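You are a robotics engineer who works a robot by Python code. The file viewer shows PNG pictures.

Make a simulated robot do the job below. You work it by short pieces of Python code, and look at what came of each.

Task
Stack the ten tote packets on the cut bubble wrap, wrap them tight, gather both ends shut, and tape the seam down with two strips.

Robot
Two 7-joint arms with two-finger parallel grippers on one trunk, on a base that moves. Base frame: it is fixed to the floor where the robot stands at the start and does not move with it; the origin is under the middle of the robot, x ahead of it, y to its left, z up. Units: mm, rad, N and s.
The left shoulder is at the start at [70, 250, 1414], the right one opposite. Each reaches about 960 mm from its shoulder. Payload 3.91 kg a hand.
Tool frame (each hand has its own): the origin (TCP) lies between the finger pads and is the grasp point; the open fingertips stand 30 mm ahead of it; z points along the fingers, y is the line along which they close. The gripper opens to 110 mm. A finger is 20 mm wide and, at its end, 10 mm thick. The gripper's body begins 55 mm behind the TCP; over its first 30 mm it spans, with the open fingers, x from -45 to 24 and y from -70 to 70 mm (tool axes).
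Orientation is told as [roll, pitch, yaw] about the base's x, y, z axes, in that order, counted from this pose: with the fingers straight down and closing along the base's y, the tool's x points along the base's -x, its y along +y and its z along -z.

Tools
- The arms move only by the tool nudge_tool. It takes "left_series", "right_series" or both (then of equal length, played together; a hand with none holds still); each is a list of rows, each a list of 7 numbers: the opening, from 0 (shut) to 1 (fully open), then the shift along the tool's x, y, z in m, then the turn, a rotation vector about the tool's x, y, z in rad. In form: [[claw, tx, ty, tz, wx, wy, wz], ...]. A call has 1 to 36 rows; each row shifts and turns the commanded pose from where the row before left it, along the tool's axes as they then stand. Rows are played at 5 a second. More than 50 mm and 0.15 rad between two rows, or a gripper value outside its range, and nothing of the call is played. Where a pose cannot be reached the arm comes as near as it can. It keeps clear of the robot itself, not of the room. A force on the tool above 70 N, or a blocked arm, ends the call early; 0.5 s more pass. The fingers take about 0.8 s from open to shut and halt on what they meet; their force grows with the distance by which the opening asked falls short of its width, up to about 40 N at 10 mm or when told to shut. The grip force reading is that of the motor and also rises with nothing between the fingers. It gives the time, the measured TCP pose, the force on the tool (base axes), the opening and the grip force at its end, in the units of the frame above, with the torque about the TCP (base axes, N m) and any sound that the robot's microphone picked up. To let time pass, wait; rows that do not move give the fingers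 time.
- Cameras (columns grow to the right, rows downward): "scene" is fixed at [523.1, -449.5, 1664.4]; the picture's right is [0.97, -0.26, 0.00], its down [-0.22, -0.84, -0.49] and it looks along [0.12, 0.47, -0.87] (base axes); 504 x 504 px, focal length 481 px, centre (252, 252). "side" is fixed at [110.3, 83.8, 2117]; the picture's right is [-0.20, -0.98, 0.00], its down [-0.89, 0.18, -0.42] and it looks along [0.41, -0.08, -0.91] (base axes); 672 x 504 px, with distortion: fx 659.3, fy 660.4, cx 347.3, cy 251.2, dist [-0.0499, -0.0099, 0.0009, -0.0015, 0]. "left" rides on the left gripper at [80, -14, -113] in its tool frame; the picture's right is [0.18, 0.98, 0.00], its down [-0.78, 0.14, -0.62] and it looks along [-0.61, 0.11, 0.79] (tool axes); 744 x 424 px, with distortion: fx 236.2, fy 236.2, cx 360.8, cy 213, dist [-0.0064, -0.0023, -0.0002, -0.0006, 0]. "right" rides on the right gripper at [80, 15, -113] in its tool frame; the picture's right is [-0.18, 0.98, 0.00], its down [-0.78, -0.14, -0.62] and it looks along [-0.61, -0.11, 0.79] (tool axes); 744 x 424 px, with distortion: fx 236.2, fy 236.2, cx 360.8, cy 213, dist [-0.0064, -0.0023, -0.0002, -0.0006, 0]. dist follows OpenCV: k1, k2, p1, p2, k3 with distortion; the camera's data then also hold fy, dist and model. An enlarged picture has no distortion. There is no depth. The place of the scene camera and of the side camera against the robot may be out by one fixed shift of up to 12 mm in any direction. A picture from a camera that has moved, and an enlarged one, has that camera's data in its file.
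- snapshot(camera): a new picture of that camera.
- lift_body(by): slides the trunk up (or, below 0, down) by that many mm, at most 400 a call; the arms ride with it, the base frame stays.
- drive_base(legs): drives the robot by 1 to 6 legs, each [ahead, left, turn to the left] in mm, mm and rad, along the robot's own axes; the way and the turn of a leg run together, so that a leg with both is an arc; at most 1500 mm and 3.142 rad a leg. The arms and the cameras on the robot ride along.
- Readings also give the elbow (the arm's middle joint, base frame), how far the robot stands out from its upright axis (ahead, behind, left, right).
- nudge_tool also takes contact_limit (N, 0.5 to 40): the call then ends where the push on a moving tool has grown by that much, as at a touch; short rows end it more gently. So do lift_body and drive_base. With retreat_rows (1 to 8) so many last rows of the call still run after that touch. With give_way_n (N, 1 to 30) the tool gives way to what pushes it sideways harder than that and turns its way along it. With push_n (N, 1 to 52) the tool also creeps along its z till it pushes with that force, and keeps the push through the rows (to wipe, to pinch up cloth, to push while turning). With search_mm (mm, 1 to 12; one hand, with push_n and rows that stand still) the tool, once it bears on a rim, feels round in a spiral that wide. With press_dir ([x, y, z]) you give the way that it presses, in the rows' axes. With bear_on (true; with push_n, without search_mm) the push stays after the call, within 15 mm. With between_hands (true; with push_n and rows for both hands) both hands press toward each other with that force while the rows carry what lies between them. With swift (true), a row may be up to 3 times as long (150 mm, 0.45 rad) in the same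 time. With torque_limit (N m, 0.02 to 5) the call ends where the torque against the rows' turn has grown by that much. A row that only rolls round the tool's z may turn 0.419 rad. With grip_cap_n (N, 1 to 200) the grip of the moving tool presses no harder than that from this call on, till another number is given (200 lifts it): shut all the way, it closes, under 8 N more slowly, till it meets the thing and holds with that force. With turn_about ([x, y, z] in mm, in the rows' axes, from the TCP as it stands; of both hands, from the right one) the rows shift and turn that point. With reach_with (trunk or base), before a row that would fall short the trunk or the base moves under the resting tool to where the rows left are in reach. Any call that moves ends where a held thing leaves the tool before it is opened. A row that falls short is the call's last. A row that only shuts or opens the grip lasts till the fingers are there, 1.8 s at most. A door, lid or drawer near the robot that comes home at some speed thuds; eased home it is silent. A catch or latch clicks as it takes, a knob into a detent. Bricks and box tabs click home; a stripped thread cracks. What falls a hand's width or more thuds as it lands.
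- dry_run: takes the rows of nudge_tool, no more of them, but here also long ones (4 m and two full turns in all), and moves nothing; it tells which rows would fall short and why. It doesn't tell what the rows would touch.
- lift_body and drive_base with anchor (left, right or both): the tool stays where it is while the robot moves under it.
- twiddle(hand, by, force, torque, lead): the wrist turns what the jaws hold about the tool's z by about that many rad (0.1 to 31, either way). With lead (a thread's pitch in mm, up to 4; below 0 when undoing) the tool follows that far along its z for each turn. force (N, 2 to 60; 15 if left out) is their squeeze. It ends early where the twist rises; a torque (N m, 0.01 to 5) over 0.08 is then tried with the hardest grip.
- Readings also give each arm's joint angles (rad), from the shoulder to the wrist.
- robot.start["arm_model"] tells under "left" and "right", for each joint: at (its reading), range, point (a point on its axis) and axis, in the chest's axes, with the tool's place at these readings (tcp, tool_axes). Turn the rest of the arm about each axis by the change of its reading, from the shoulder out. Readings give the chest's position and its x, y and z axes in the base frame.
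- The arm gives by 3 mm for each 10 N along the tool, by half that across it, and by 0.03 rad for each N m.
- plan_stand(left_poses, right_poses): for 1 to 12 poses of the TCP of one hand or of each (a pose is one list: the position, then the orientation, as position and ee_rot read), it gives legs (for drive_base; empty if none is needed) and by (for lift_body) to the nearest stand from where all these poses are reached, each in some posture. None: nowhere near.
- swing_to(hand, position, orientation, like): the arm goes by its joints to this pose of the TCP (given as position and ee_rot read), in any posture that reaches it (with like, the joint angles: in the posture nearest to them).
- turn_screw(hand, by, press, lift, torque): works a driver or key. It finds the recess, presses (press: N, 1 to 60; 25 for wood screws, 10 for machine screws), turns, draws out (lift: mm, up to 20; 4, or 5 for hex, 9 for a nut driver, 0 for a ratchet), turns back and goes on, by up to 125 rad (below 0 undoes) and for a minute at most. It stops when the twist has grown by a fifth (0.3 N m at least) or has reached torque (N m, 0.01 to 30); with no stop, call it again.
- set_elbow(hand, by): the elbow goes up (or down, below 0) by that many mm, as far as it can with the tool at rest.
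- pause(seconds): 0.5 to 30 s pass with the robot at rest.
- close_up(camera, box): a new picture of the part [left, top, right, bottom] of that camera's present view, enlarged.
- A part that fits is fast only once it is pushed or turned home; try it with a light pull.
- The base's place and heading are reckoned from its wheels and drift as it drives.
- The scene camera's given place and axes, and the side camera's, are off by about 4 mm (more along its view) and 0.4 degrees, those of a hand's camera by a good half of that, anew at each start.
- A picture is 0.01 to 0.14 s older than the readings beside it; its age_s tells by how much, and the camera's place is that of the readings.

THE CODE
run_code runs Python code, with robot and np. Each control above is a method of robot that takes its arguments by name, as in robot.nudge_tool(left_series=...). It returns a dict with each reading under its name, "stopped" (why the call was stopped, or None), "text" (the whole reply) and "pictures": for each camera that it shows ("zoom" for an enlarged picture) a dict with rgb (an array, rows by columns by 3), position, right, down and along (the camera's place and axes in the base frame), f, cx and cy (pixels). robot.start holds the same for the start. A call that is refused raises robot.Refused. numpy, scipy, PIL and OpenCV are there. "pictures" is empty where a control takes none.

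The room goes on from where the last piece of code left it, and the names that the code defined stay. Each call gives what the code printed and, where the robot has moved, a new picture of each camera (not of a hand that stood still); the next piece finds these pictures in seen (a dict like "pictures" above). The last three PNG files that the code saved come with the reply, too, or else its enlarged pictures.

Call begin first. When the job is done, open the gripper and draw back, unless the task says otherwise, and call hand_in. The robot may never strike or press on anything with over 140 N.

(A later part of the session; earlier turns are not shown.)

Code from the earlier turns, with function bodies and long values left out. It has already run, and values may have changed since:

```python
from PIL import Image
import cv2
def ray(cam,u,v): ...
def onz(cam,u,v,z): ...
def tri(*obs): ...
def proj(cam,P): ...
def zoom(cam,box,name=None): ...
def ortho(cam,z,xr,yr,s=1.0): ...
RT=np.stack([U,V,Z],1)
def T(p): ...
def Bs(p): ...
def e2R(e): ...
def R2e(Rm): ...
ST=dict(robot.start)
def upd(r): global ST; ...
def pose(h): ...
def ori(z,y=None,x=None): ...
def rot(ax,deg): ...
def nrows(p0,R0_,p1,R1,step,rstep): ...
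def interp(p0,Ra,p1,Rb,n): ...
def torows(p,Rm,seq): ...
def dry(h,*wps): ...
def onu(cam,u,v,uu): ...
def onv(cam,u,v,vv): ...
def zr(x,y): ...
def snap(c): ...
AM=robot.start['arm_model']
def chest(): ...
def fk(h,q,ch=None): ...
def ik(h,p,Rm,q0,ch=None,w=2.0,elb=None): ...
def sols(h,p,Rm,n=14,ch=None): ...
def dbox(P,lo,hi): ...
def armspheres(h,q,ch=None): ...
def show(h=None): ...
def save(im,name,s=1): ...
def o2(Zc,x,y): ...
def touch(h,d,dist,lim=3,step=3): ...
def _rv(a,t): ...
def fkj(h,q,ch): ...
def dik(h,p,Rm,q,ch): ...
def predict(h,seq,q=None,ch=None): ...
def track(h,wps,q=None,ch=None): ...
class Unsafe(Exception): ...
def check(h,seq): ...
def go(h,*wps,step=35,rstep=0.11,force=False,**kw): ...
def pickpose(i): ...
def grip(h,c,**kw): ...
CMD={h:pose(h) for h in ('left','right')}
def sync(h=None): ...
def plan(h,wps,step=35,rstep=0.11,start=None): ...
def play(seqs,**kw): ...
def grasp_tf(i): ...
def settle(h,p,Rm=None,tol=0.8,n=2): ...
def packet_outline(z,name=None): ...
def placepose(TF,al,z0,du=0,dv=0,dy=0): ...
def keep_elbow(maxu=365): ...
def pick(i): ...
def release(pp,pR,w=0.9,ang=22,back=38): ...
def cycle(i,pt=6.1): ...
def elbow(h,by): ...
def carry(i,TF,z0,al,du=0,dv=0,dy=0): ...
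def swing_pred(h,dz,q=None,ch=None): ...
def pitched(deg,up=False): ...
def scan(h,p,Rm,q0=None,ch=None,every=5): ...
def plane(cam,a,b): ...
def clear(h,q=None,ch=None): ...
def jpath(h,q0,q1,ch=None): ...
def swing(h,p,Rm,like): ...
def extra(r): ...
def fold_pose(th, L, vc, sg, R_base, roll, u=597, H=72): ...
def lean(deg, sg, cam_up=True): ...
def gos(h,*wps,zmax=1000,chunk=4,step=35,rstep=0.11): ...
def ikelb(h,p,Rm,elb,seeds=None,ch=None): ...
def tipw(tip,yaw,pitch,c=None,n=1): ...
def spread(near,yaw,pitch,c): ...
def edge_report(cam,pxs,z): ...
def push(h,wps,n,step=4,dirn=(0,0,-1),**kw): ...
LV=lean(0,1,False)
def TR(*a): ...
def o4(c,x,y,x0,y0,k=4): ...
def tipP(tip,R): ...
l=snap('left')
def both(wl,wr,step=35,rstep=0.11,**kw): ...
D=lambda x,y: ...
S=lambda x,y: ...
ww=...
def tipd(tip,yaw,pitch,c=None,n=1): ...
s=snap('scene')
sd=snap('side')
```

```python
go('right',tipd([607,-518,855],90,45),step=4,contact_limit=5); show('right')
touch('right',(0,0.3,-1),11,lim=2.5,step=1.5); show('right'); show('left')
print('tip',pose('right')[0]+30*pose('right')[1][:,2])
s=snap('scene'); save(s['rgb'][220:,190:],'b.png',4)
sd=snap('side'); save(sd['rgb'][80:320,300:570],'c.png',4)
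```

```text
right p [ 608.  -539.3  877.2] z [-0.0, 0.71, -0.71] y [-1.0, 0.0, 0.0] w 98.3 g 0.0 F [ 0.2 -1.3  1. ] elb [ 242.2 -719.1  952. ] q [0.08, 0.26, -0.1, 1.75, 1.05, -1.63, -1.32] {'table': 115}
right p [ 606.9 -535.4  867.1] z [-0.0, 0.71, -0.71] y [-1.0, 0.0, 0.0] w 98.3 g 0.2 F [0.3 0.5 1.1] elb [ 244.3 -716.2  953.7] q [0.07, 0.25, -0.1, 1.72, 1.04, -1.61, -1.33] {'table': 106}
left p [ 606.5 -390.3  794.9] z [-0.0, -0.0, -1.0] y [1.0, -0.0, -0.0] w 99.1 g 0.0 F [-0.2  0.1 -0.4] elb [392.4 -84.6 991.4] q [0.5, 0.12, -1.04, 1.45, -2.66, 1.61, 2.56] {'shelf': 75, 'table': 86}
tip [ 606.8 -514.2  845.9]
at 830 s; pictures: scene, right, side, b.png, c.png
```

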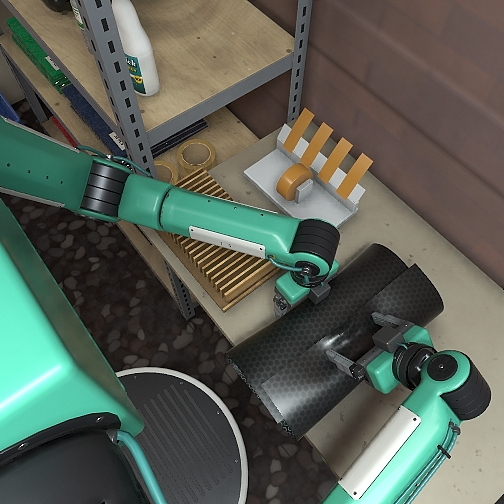

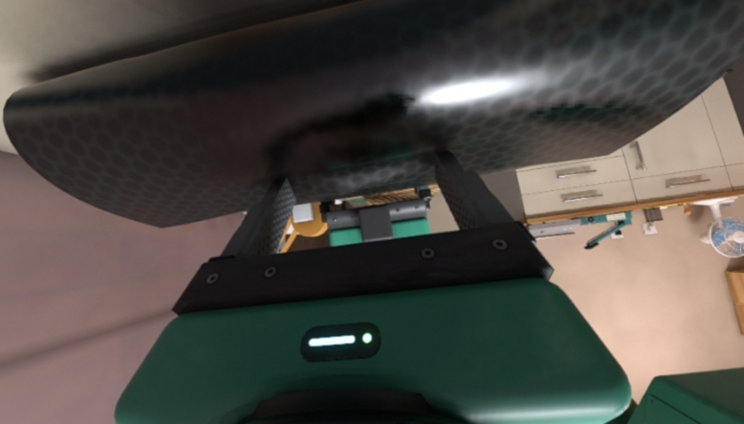

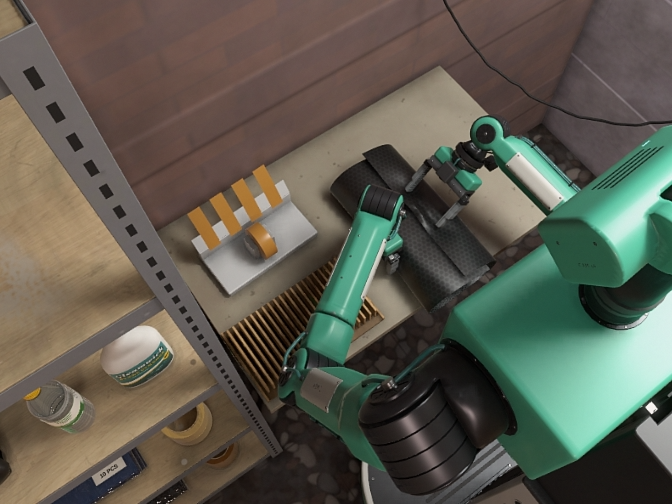

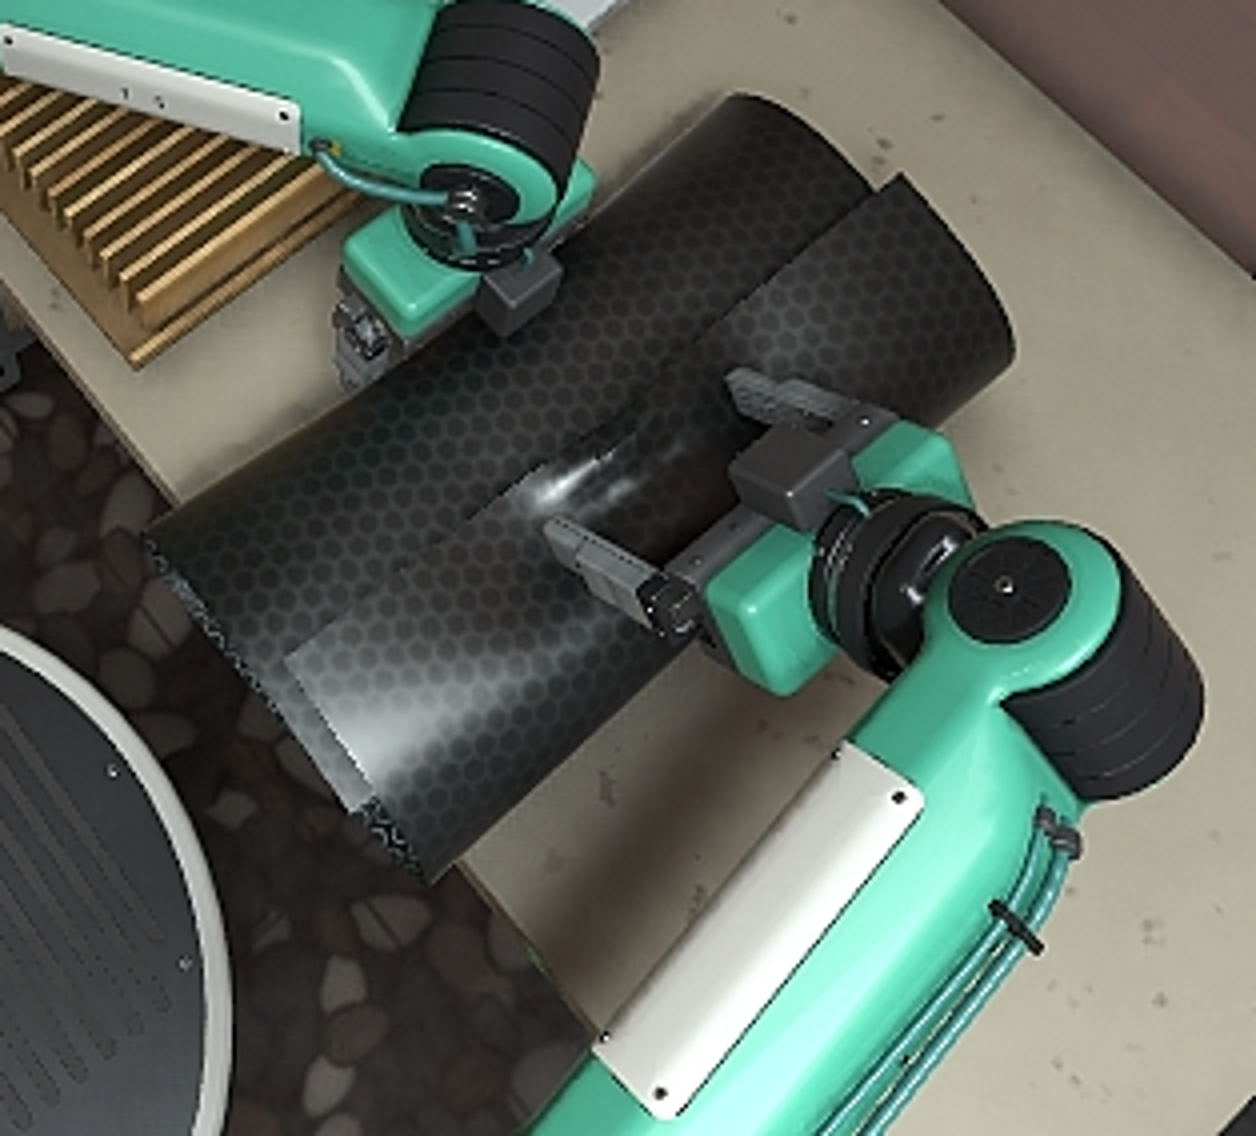

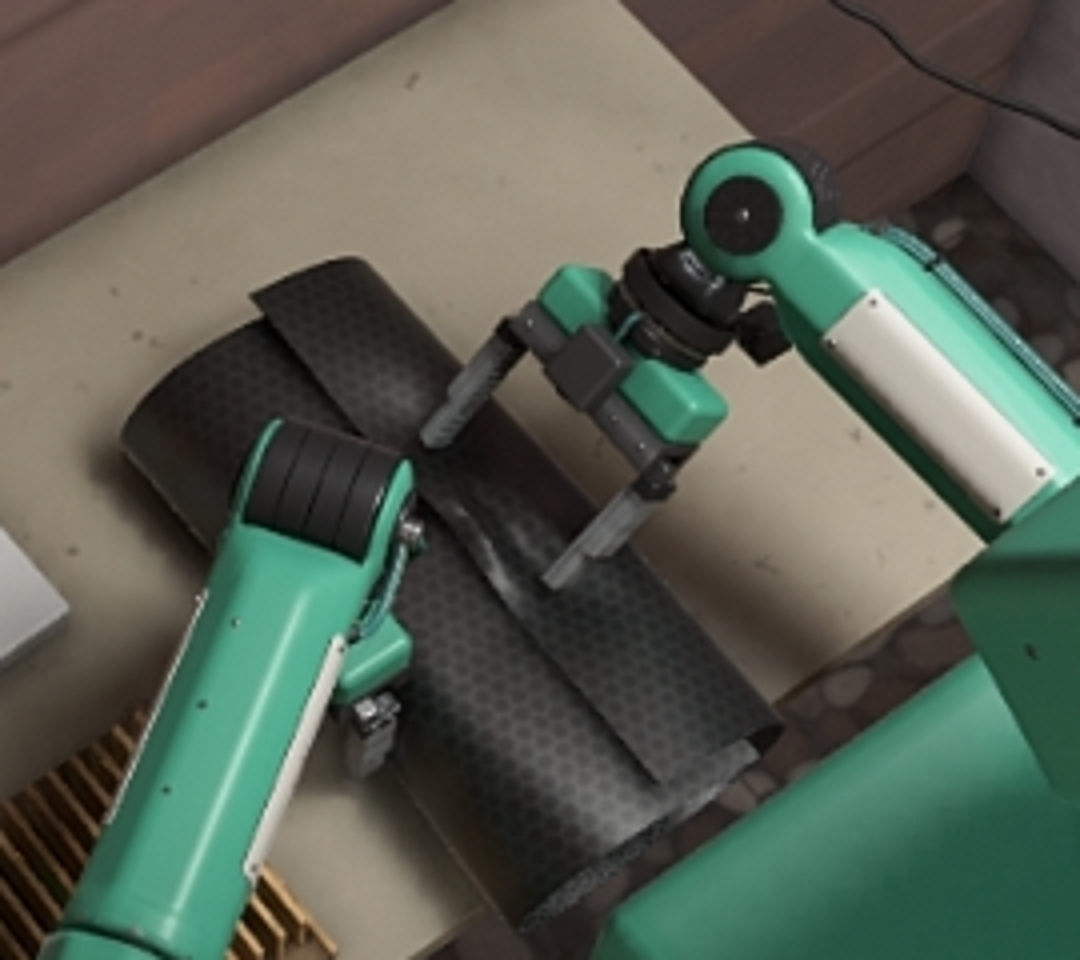

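```python
def tip(h): p,R=pose(h); return np.round(p+30*R[:,2],1)
def look(k='a'):
    global s,sd
    s=snap('scene'); sd=snap('side')
    a=cv2.resize(s['rgb'][220:504,190:504],None,fx=3,fy=3,interpolation=cv2.INTER_CUBIC)
    b=cv2.resize(sd['rgb'][80:364,300:570],None,fx=3,fy=3,interpolation=cv2.INTER_CUBIC)
    im=np.hstack([a,b]).astype(float); im=(255*(im/255)**0.75).astype(np.uint8)
    Image.fromarray(im).save(k+'.png')
def S(x,y): return o4(s,x,y,190,220,3)
def D(x,y): return o4(sd,x-942,y,300,80,3)
import cv2
from PIL import Image
p=CMD['right'][0].copy()
go('right',(p+[0,1,-1.5],),step=1.5); show('right')
go('right',(p+[0,14,-1.8],),step=2.5,contact_limit=6); show('right'); show('left'); print(tip('right'))
look('a')
go('right',(p+[0,27,-1.8],),step=2.5,contact_limit=5); show('right'); show('left'); print(tip('right'))
look('b')
```

```text
right p [ 606.5 -534.9  866.3] z [0.0, 0.71, -0.7] y [-1.0, 0.0, 0.0] w 98.3 g 0.1 F [-0.   1.1  5.1] elb [ 241.6 -713.3  950.6] q [0.07, 0.25, -0.11, 1.72, 1.04, -1.61, -1.34] {'table': 104}
right p [ 608.9 -521.9  866.7] z [0.0, 0.71, -0.7] y [-1.0, 0.0, 0.0] w 98.3 g 0.1 F [-0.2 -1.   5.6] elb [ 242.9 -708.8  951.6] q [0.08, 0.24, -0.13, 1.72, 1.02, -1.6, -1.32] {'table': 105}
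left p [ 607.4 -388.4  795.3] z [-0.0, -0.0, -1.0] y [1.0, 0.0, -0.0] w 99.1 g 0.1 F [-0.7  2.5 -0.9] elb [392.4 -84.6 991.4] q [0.5, 0.12, -1.04, 1.45, -2.66, 1.61, 2.56] {'shelf': 75, 'table': 86}
[ 608.9 -500.5  845.6]
right p [ 609.5 -509.3  868.1] z [-0.0, 0.71, -0.71] y [-1.0, 0.0, 0.0] w 98.3 g 0.0 F [ 0.4 -1.8  5.6] elb [ 244.4 -704.3  948. ] q [0.08, 0.22, -0.14, 1.72, 1.01, -1.59, -1.31] {'table': 105}
left p [ 607.3 -388.4  795.4] z [-0.0, -0.0, -1.0] y [1.0, -0.0, -0.0] w 99.1 g 0.1 F [-0.5  1.9 -0.6] elb [392.4 -84.6 991.4] q [0.5, 0.12, -1.04, 1.45, -2.66, 1.61, 2.56] {'shelf': 75, 'table': 86}
[ 609.5 -488.   846.9]
at 834 s; pictures: scene, right, side, a.png, b.png
```

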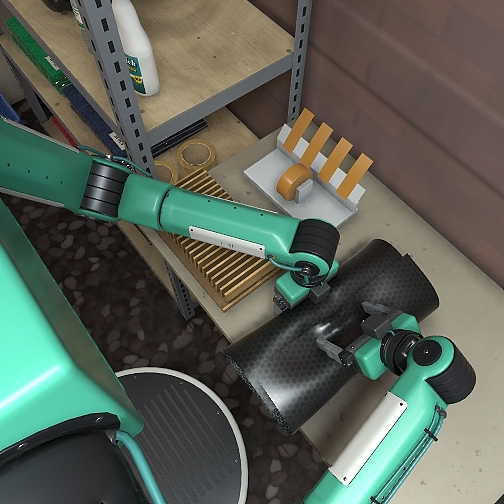

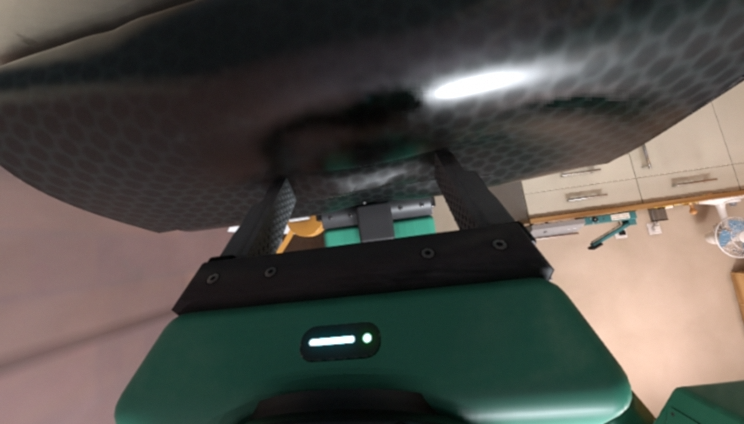

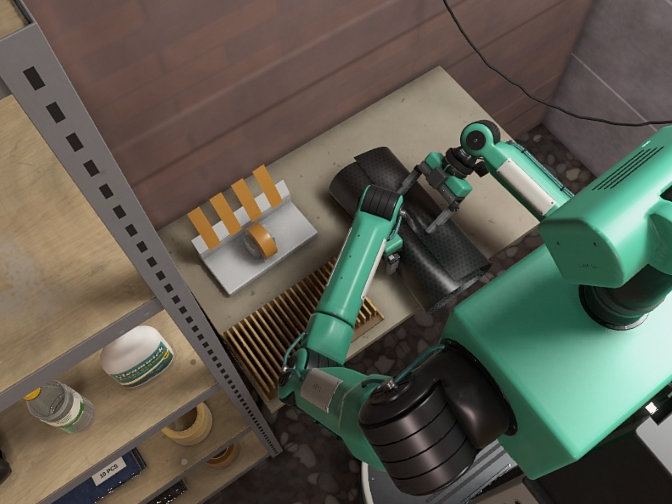

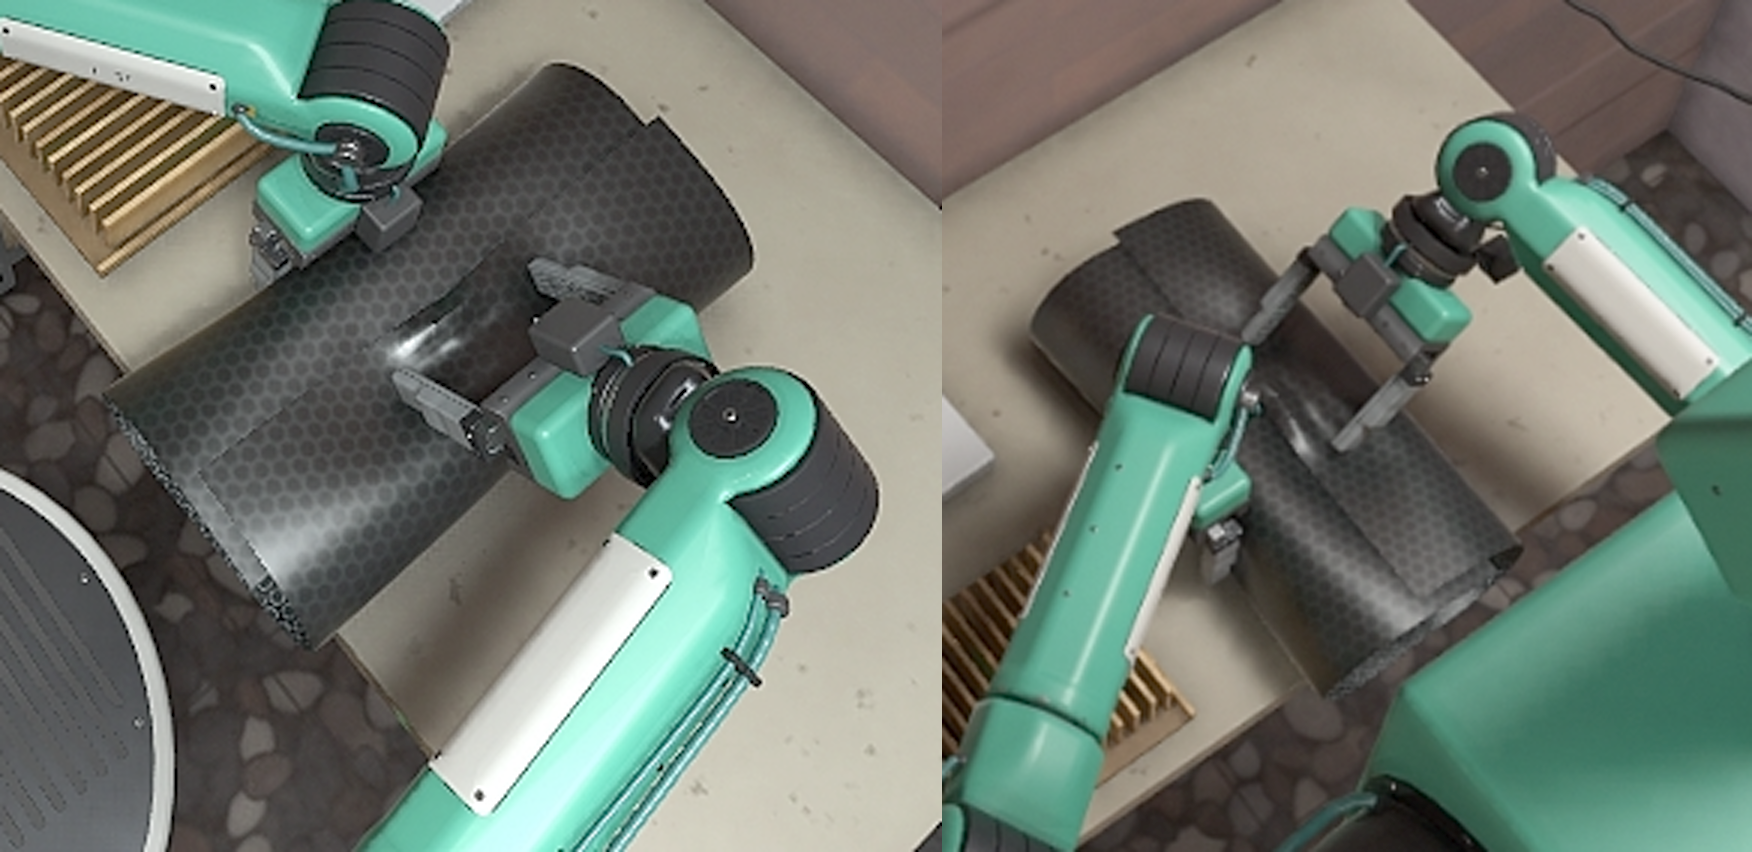

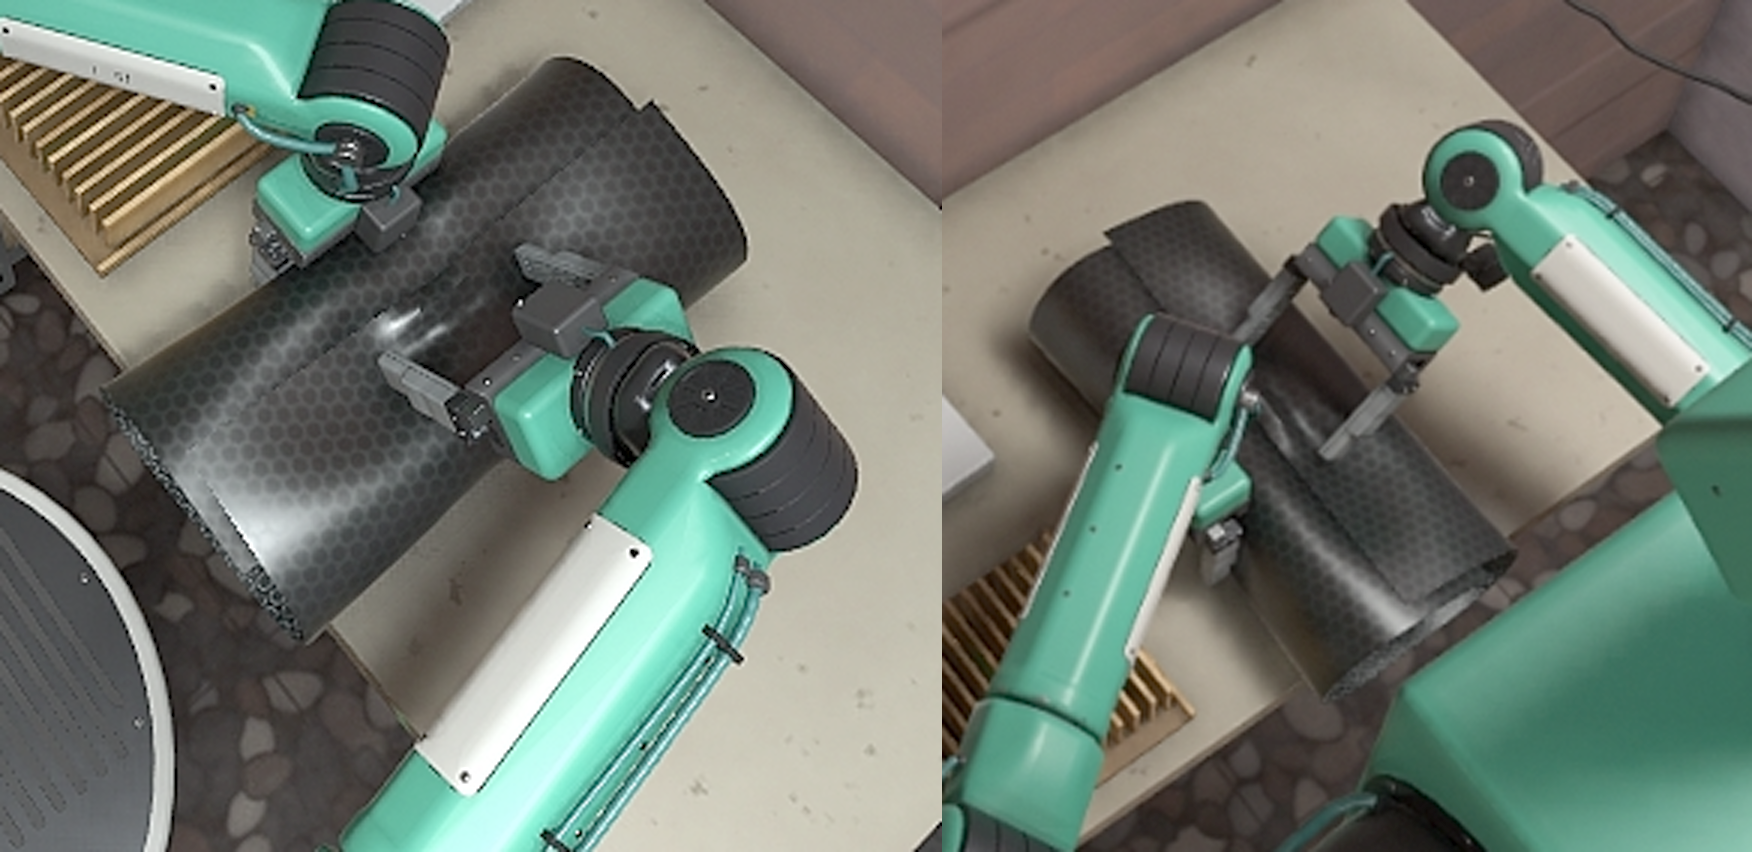

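```python
print('outer near',TR(S(190,470),D(1398,598)),'far',TR(S(653,100),D(1104,233)))
p=CMD['right'][0].copy()
go('right',(p+[0,1,9],),step=2); show('right'); print(tip('right'))
look('a')
z=zoom('scene',[215,330,315,440],'z1.png')
```

```text
outer near (array([ 434.1, -457.1,  838.9]), array([4., 4.])) far (array([ 801.3, -463. ,  853.9]), array([6.1, 6.1]))
right p [ 607.8 -506.8  873.1] z [-0.0, 0.71, -0.71] y [-1.0, -0.0, 0.0] w 98.3 g 0.1 F [-0.2 -0.5 -0.7] elb [ 242.3 -700.6  946.7] q [0.08, 0.21, -0.14, 1.74, 1.0, -1.61, -1.29] {'table': 112}
[ 607.7 -485.5  851.9]
at 835 s; pictures: scene, right, side, a.png, z1.png
```

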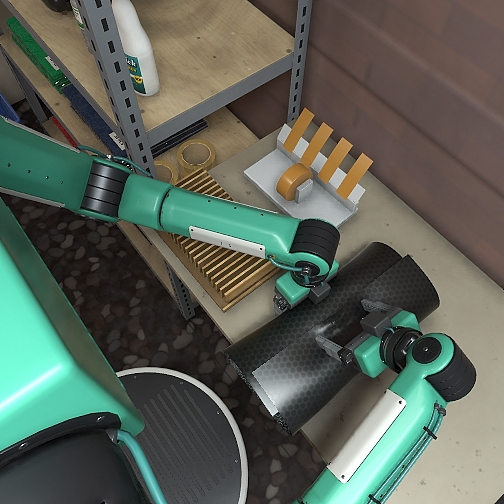

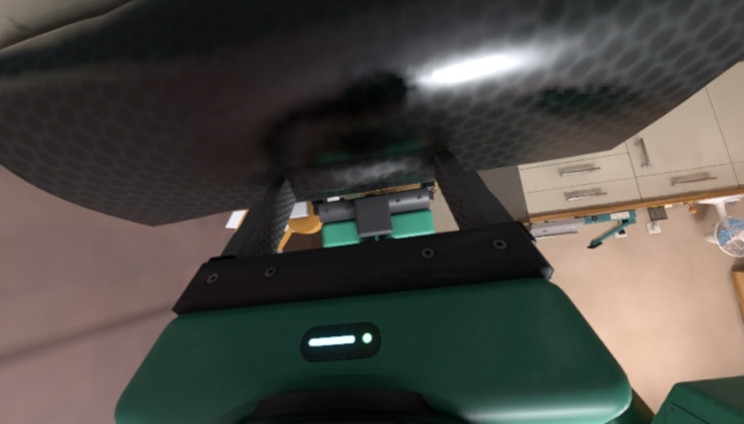

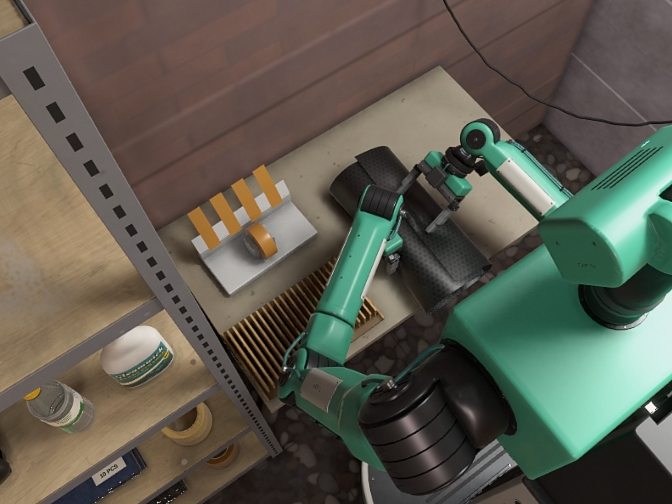

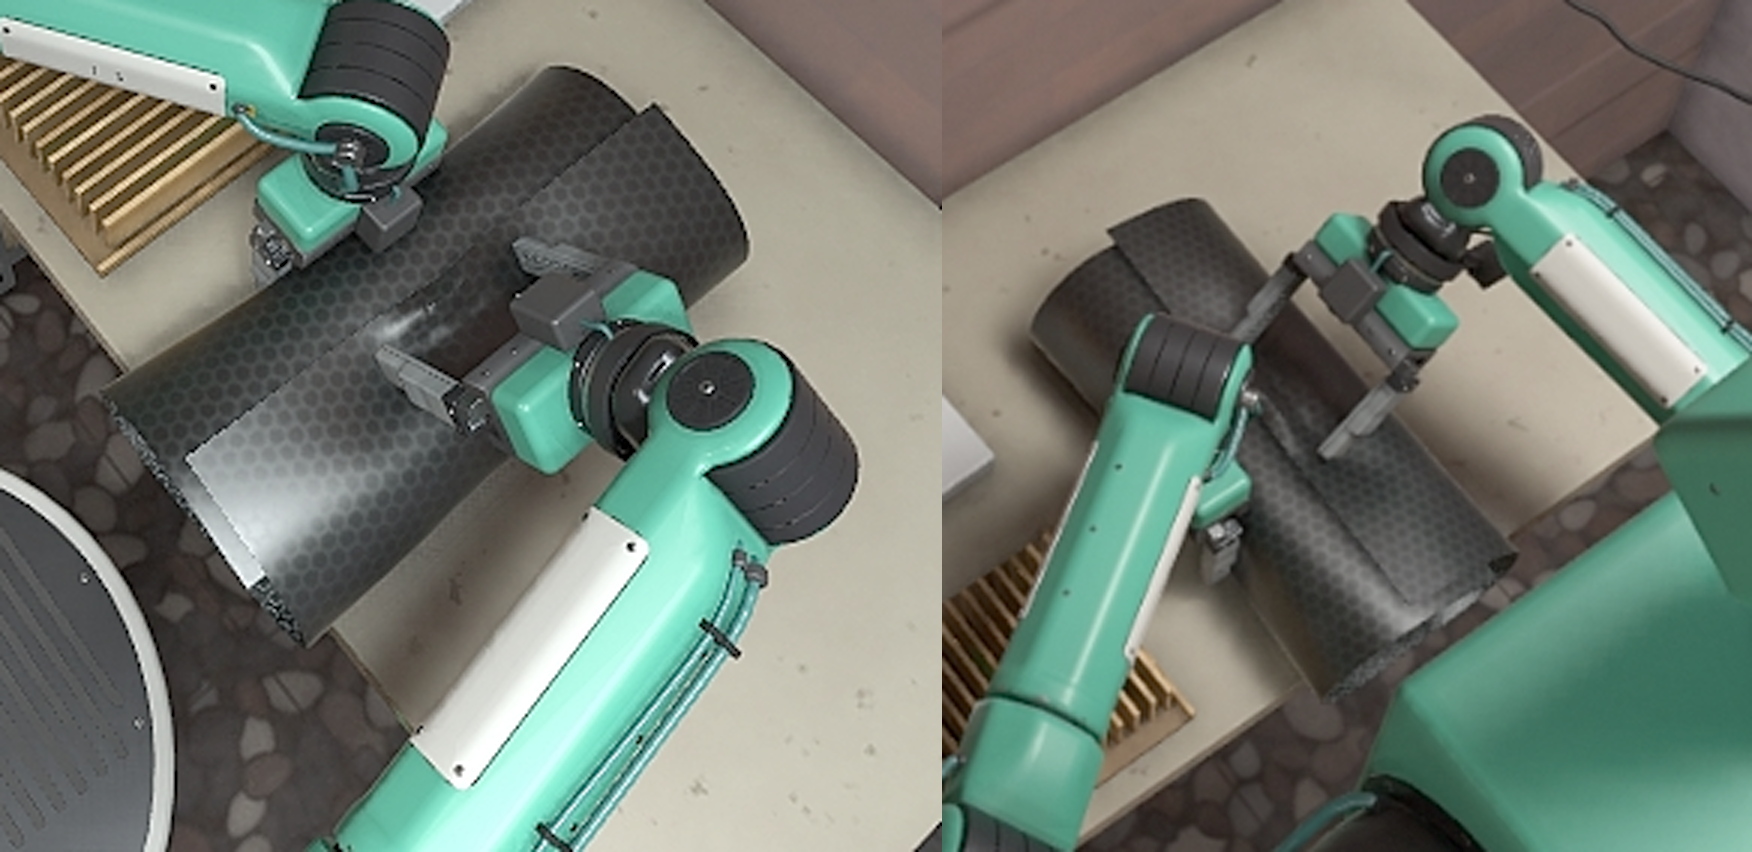

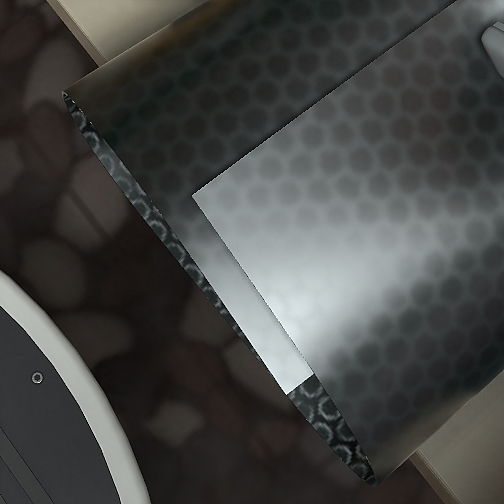

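```python
p=CMD['right'][0].copy()
go('right',(p+[0,1,-7.5],),step=2); show('right'); print(tip('right'))
go('right',(p+[0,5,-7.8],),step=2); show('right'); print(tip('right')); show('left')
go('left',([606,-365,800],),step=8); 
gos('left',([590,-358,880],),zmax=965); show('left')
ww=[([500,-380,900],rot('z',-45)@LV),([420,-430,900],pitched(30)),([395,-470,870],pitched(55))]
print(np.round(LV,2).tolist(),np.round(ww[0][1],2).tolist(),np.round(pitched(0),2).tolist())
look('a')
```

```text
right p [ 608.6 -508.1  867.2] z [0.0, 0.71, -0.71] y [-1.0, 0.0, 0.0] w 98.3 g 0.1 F [-0.7 -0.1  3.8] elb [ 242.3 -700.6  946.7] q [0.08, 0.21, -0.14, 1.73, 1.0, -1.59, -1.31] {'table': 106}
[ 608.6 -486.9  846. ]
right p [ 608.1 -502.6  867.7] z [-0.0, 0.71, -0.71] y [-1.0, 0.0, 0.0] w 98.3 g 0.1 F [-0.1 -0.9  2.1] elb [ 244.5 -695.8  947.6] q [0.08, 0.21, -0.15, 1.73, 0.99, -1.59, -1.3] {'table': 106}
[ 608.1 -481.4  846.5]
left p [ 607.4 -388.6  795.5] z [0.0, 0.0, -1.0] y [1.0, -0.0, 0.0] w 99.1 g 0.0 F [-0.5  1.2 -0.5] elb [392.4 -84.6 991.4] q [0.5, 0.12, -1.04, 1.45, -2.66, 1.61, 2.56] {'shelf': 74, 'table': 86}
left p [ 589.2 -360.   880.4] z [-0.0, -0.0, -1.0] y [1.0, 0.0, -0.0] w 99.1 g 0.1 F [-0.2 -0.4  0.1] elb [352.1 -90.4 971. ] q [0.38, 0.1, -0.8, 1.73, -2.78, 1.9, 2.44] {'shelf': 108}
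Traceback (most recent call last):
  File "code139", line 6, in <module>
    ww=[([500,-380,900],rot('z',-45)@LV),([420,-430,900],pitched(30)),([395,-470,870],pitched(55))]
                        ~~~^^^^^^^^^
  File "code5", line 25, in rot
    ax=np.array(ax,float);return Rot.from_rotvec(ax/np.linalg.norm(ax)*np.radians(deg)).as_matrix()
ValueError: could not convert string to float: 'z'
at 842 s; pictures: scene, right, left, side
```

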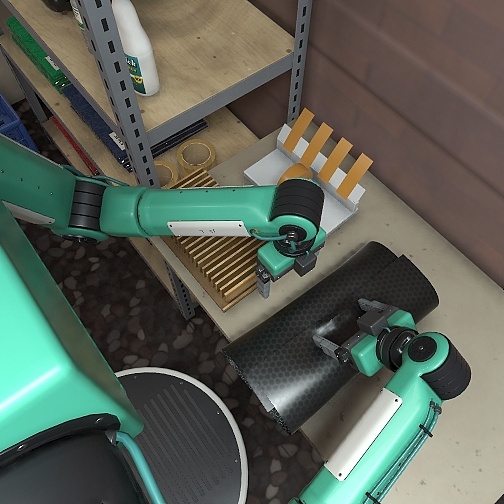

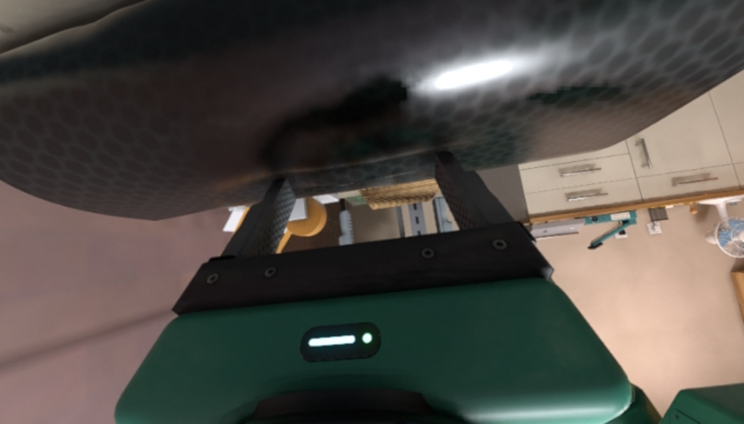

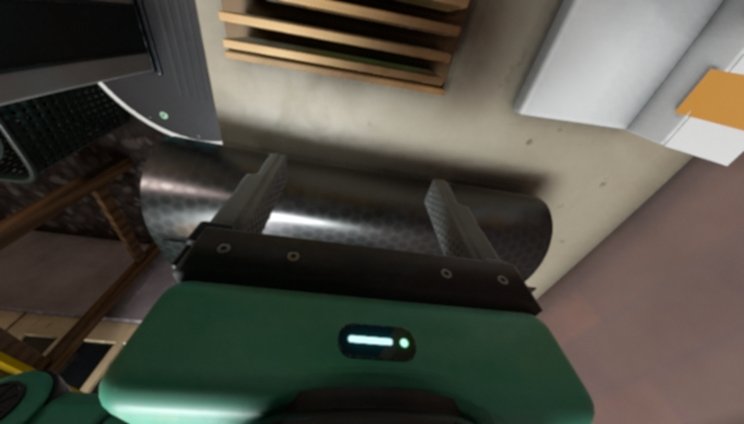

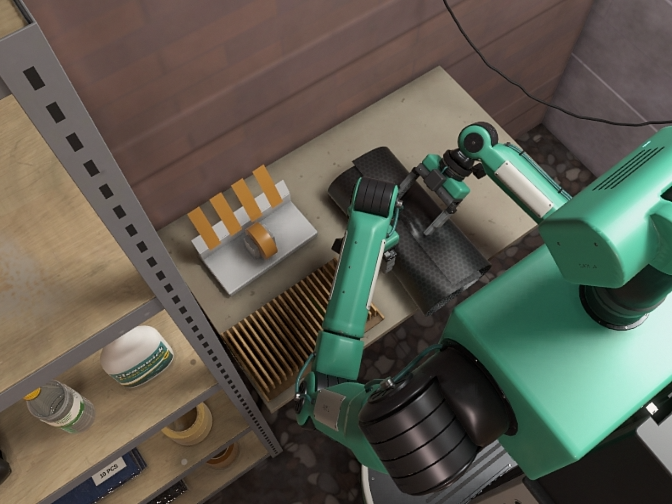

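```python
print(AM['left']['range'])
sds=[(0.3,-1.5,0),(-2.6,1.5,0.8),(0.3,-1.5,-2),(0.3,-1.5,2),(-2.6,1.5,-2),(1.5,-1,0),(-1,-1,0)]
for nm,p,R in [('view',[400,-470,870],pitched(55)),('near v',[465,-480,800],pitched(0.01)),('near 45',[465,-480,790],pitched(45)),('near 45 up',[465,-480,790],pitched(45,True)),('far',[750,-480,800],pitched(0.01,True)),('far-20',[750,-480,800],pitched(-20,True))]:
    print(nm); ikelb('left',np.array(p,float),R,np.array([330,-80,980]),seeds=sds)
```

```text
[[-1.15192, 2.96706], [-0.40143, 2.56563], [-2.56563, 2.56563], [0.03491, 2.51327], [-2.86234, 2.86234], [-2.00713, 2.00713], [-3.00197, 3.00197]]
view
     [0.36, 0.07, -1.77, 1.83, -0.63, -1.84, 1.63] elb [ 330.6 -110.2  959.7] {}
     [1.03, -0.32, -2.39, 1.83, -2.83, 1.98, -0.63] elb [ 508.7 -259.  1130.9] {}
near v
     [0.39, 0.03, -1.26, 1.59, 0.38, -1.68, 1.28] elb [ 351.7 -127.9  968. ] {'table': 88}
     [0.39, 0.03, -1.26, 1.59, -2.76, 1.68, -1.86] elb [ 351.7 -127.9  968. ] {'table': 88}
near 45
     [0.36, 0.07, -1.62, 1.61, -0.43, -1.56, 1.63] elb [ 335.4 -111.4  961.4] {'table': 65}
     [1.0, -0.22, -2.35, 1.61, -2.83, 1.6, -0.76] elb [ 513.3 -221.  1116.2] {'table': 65}
near 45 up
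     [0.36, 0.07, -1.62, 1.61, -0.43, -1.56, -1.51] elb [ 335.4 -111.2  961.4] {'table': 65}
     [1.0, -0.22, -2.35, 1.61, -2.83, 1.6, 2.38] elb [ 513.3 -220.9 1116.3] {'table': 65}
     [0.36, 0.07, -1.62, 1.61, 2.72, 1.56, 1.63] elb [ 335.4 -111.2  961.4] {'table': 65}
far
     [0.78, -0.31, -0.76, 0.6, 0.34, -1.38, -2.45] elb [ 468.  -255.5 1077.2] {'table': 89, 'wall': 84}
     [0.78, -0.31, -0.76, 0.61, -2.8, 1.38, 0.69] elb [ 467.9 -255.5 1077.2] {'table': 89, 'wall': 84}
far-20
at 842 s; pictures: none, as the robot has not moved
```

```python
q0=track('left',[([540,-310,950],LV)])
o=ikelb('left',np.array([480,-330,960.]),pitched(45),np.array([290,-60,960]),seeds=[(-0.3,-1.5,1.5)])
jpath('left',q0,o[0])
```

```text
   [ 540. -310.  950.] err 0.1 [0.54, 0.37, -1.0, 2.03, -2.44, 1.95, 2.76] elb [ 398.4    9.6 1016.8] wr [ 539.9 -310.  1140. ] {'shelf': 31}
     [0.17, 0.37, -1.21, 2.29, -0.46, -1.72, 1.13] elb [265.    6.8 962.8] {}
  jpath {'shelf': 31} tcp range [ 442.1 -512.4  949.2] [ 557.3 -310.  1173.5]
at 842 s; pictures: none, as the robot has not moved
```

```python
gos('left',([530,-340,930],LV),zmax=950,chunk=2); show('left')
jpath('left',ST['left_joint angles'],o[0])
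try:
    swing('left',[480,-330,960],pitched(45),o[0]); show('left'); show('right')
except robot.Refused as e: print('REF',e)
```

```text
left p [ 529.  -340.7  929.8] z [0.0, -0.0, -1.0] y [1.0, -0.0, 0.0] w 99.1 g 0.1 F [-1.1 -0.2  1.1] elb [360.1 -42.5 979.7] q [0.4, 0.23, -0.92, 1.99, -2.64, 2.01, 2.66] {'shelf': 81}
  jpath {'shelf': 81} tcp range [ 441.4 -532.1  930.3] [ 554.6 -329.7 1176.1]
left p [ 480.6 -329.8  959.5] z [0.7, 0.0, -0.71] y [0.0, 1.0, 0.0] w 99.1 g 0.1 F [0.  0.1 0.7] elb [248.1   0.2 961.4] q [0.12, 0.35, -1.18, 2.29, -0.49, -1.7, 1.08] {}
right p [ 607.6 -502.4  868.1] z [-0.0, 0.71, -0.71] y [-1.0, 0.0, 0.0] w 98.3 g 0.0 F [-0.3  0.7  3.1] elb [ 243.8 -693.5  947.9] q [0.08, 0.21, -0.15, 1.73, 0.99, -1.59, -1.3] {'table': 106}
at 851 s; pictures: scene, left, side
```

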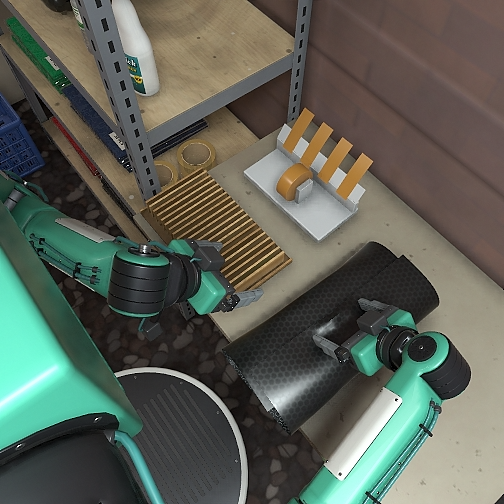

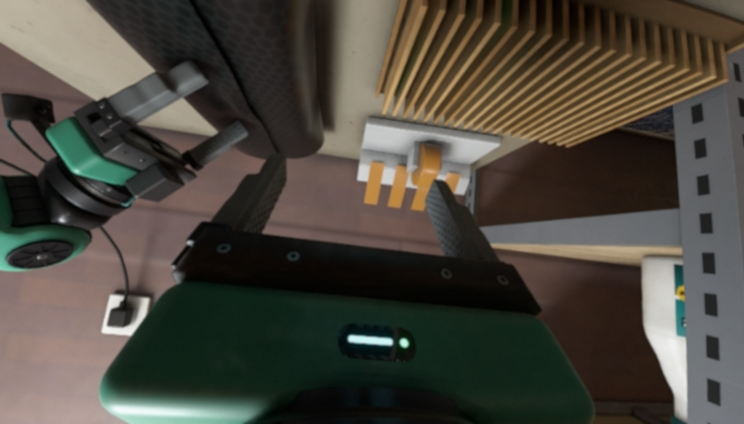

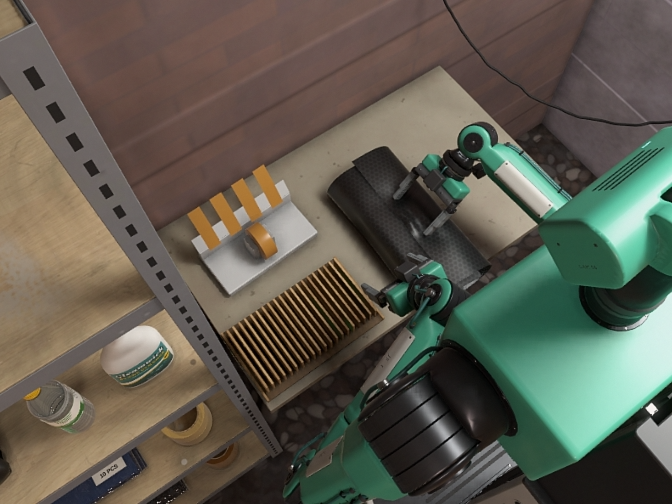

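```python
ww=[([410,-400,910],pitched(50)),([378,-465,850],pitched(52))]
q=track('left',ww)
gos('left',*ww,zmax=990); show('left')
def lk(name='l',box=None,k=2,g=0.7):
    global l
    l=snap('left'); im=l['rgb'] if box is None else l['rgb'][box[1]:box[3],box[0]:box[2]]
    im=cv2.resize(im,None,fx=k,fy=k,interpolation=cv2.INTER_CUBIC); im=(255*(im/255.)**g).astype(np.uint8)
    Image.fromarray(im).save(name+'.png')
lk()
```

```text
[ 410. -400.  910.] err 0.0 [0.02, 0.24, -1.38, 2.1, -0.79, -1.64, 1.24] elb [205.8 -45.1 943.3] wr [ 264.5 -400.1 1032.1] {}
   [ 378. -465.  850.] err 0.0 [-0.01, 0.1, -1.46, 1.81, -0.9, -1.57, 1.4] elb [189.3 -97.8 936.7] wr [ 228.3 -465.1  967. ] {}
left p [ 380.2 -466.4  847.7] z [0.79, -0.0, -0.61] y [0.0, 1.0, -0.0] w 99.1 g 0.0 F [-0.5 -0.6 -0.3] elb [189.4 -97.4 937.3] q [-0.02, 0.1, -1.46, 1.8, -0.91, -1.56, 1.4] {}
at 853 s; pictures: scene, left, side, l.png
```

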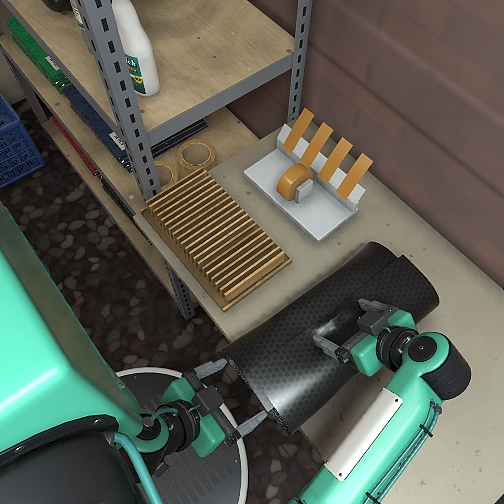

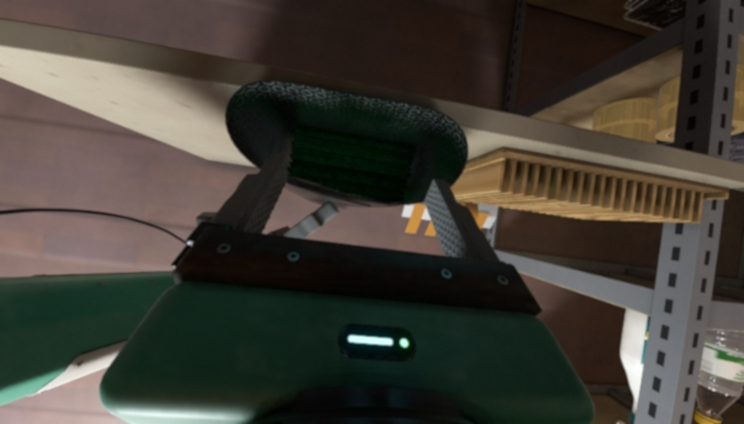

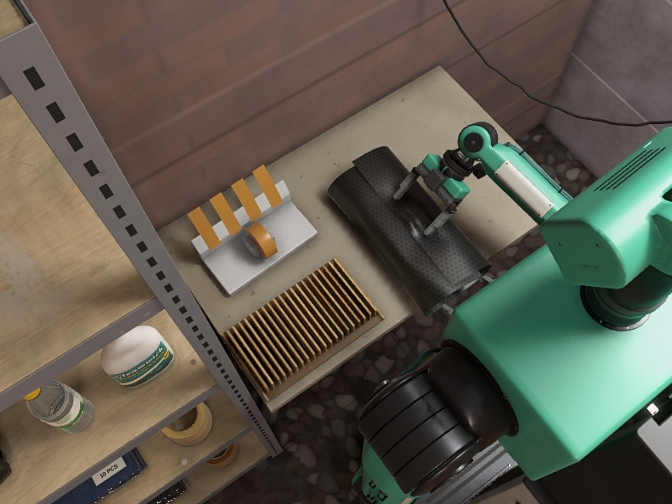

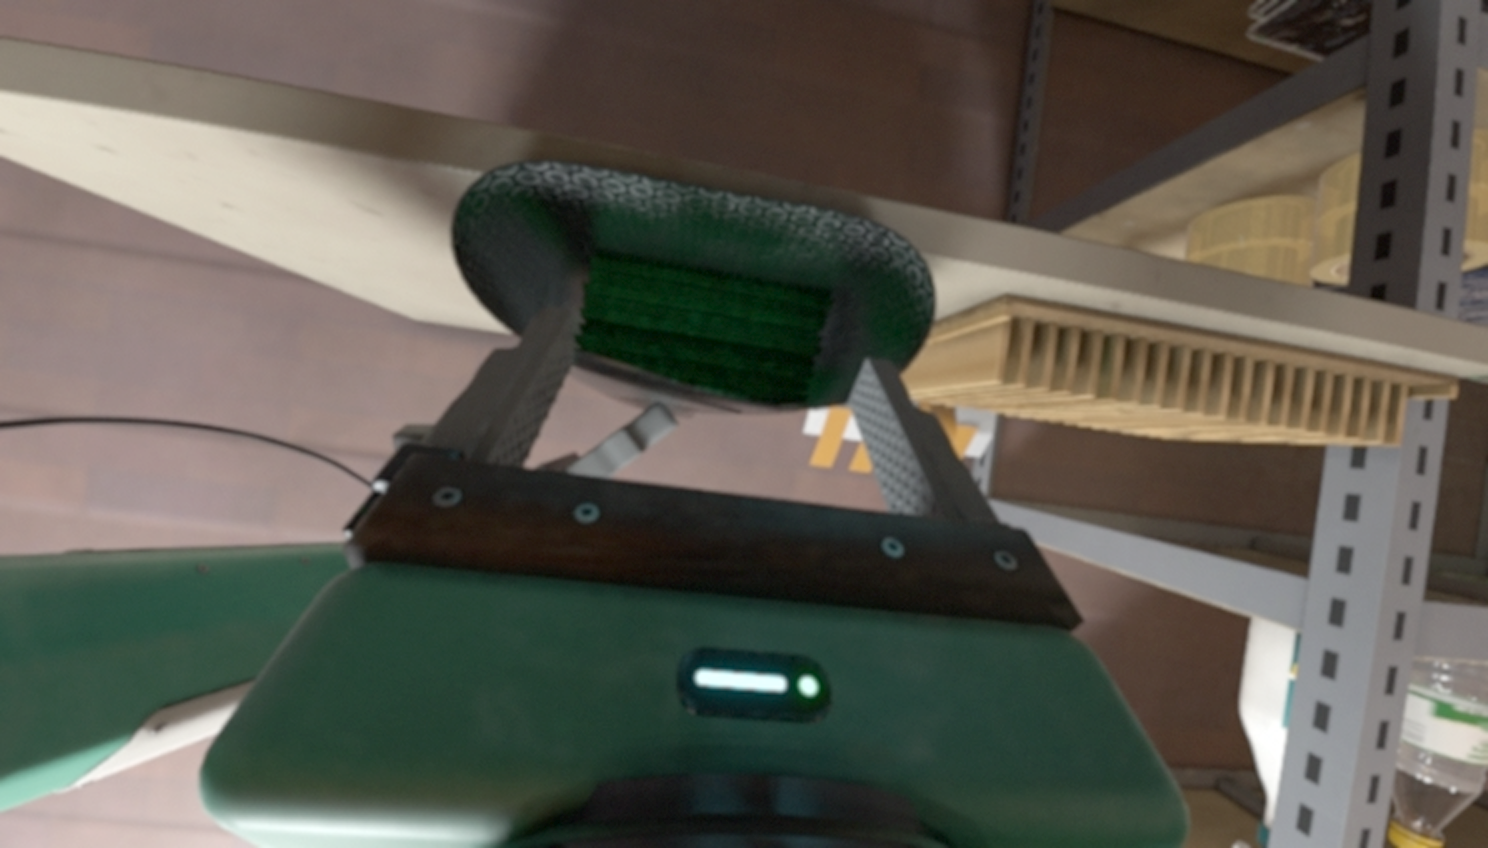

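```python
print('bottom corners',T(onz(*o2(l,592,252),764)),T(onz(*o2(l,832,291),764)))
```

```text
bottom corners [ 518.5 -537.1  764. ] [ 511.2 -397.2  764. ]
at 853 s; pictures: none, as the robot has not moved
```

```python
def endview(cam,u,name=None,vc=-475,hw=140,z0=730,z1=890,k=3,g=0.6,hi=True):
    c=snap(cam) if isinstance(cam,str) else cam
    V,Z=np.meshgrid(np.arange(vc+hw,vc-hw,-1/k),np.arange(z1,z0,-1/k))
    P=np.stack([np.full(V.size,u),V.ravel(),Z.ravel()],1)@RT.T
    px=proj(c,P)
    if hi and isinstance(cam,str):
        H,W=c['rgb'].shape[:2];lo=np.clip(px.min(0),0,[W-8,H-8]);hi_=np.clip(px.max(0),8,[W-1,H-1])
        c=zoom(cam,[lo[0],lo[1],hi_[0],hi_[1]]);px=proj(c,P)
    im=cv2.remap(c['rgb'],px[:,0].reshape(V.shape).astype(np.float32),px[:,1].reshape(V.shape).astype(np.float32),cv2.INTER_CUBIC)
    im=(255*(im/255.)**g).astype(np.uint8)
    for v in range(int(np.ceil((vc-hw)/20)*20),int(vc+hw),20):
        x=int((vc+hw-v)*k);cv2.line(im,(x,0),(x,8),(255,255,0),1)
        if v%40==0: cv2.putText(im,str(v),(x-18,22),0,0.4,(255,255,0),1)
    for z in range(int(np.ceil(z0/20)*20),int(z1),20):
        y=int((z1-z)*k);cv2.line(im,(0,y),(8,y),(255,255,0),1);cv2.putText(im,str(z),(10,y+4),0,0.4,(255,255,0),1)
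    if name: Image.fromarray(im).save(name+'.png')
    return im
Image.fromarray(np.hstack([endview('left',430),endview('left',515)])).save('e.png')
```

```text
at 853 s; pictures: e.png
```

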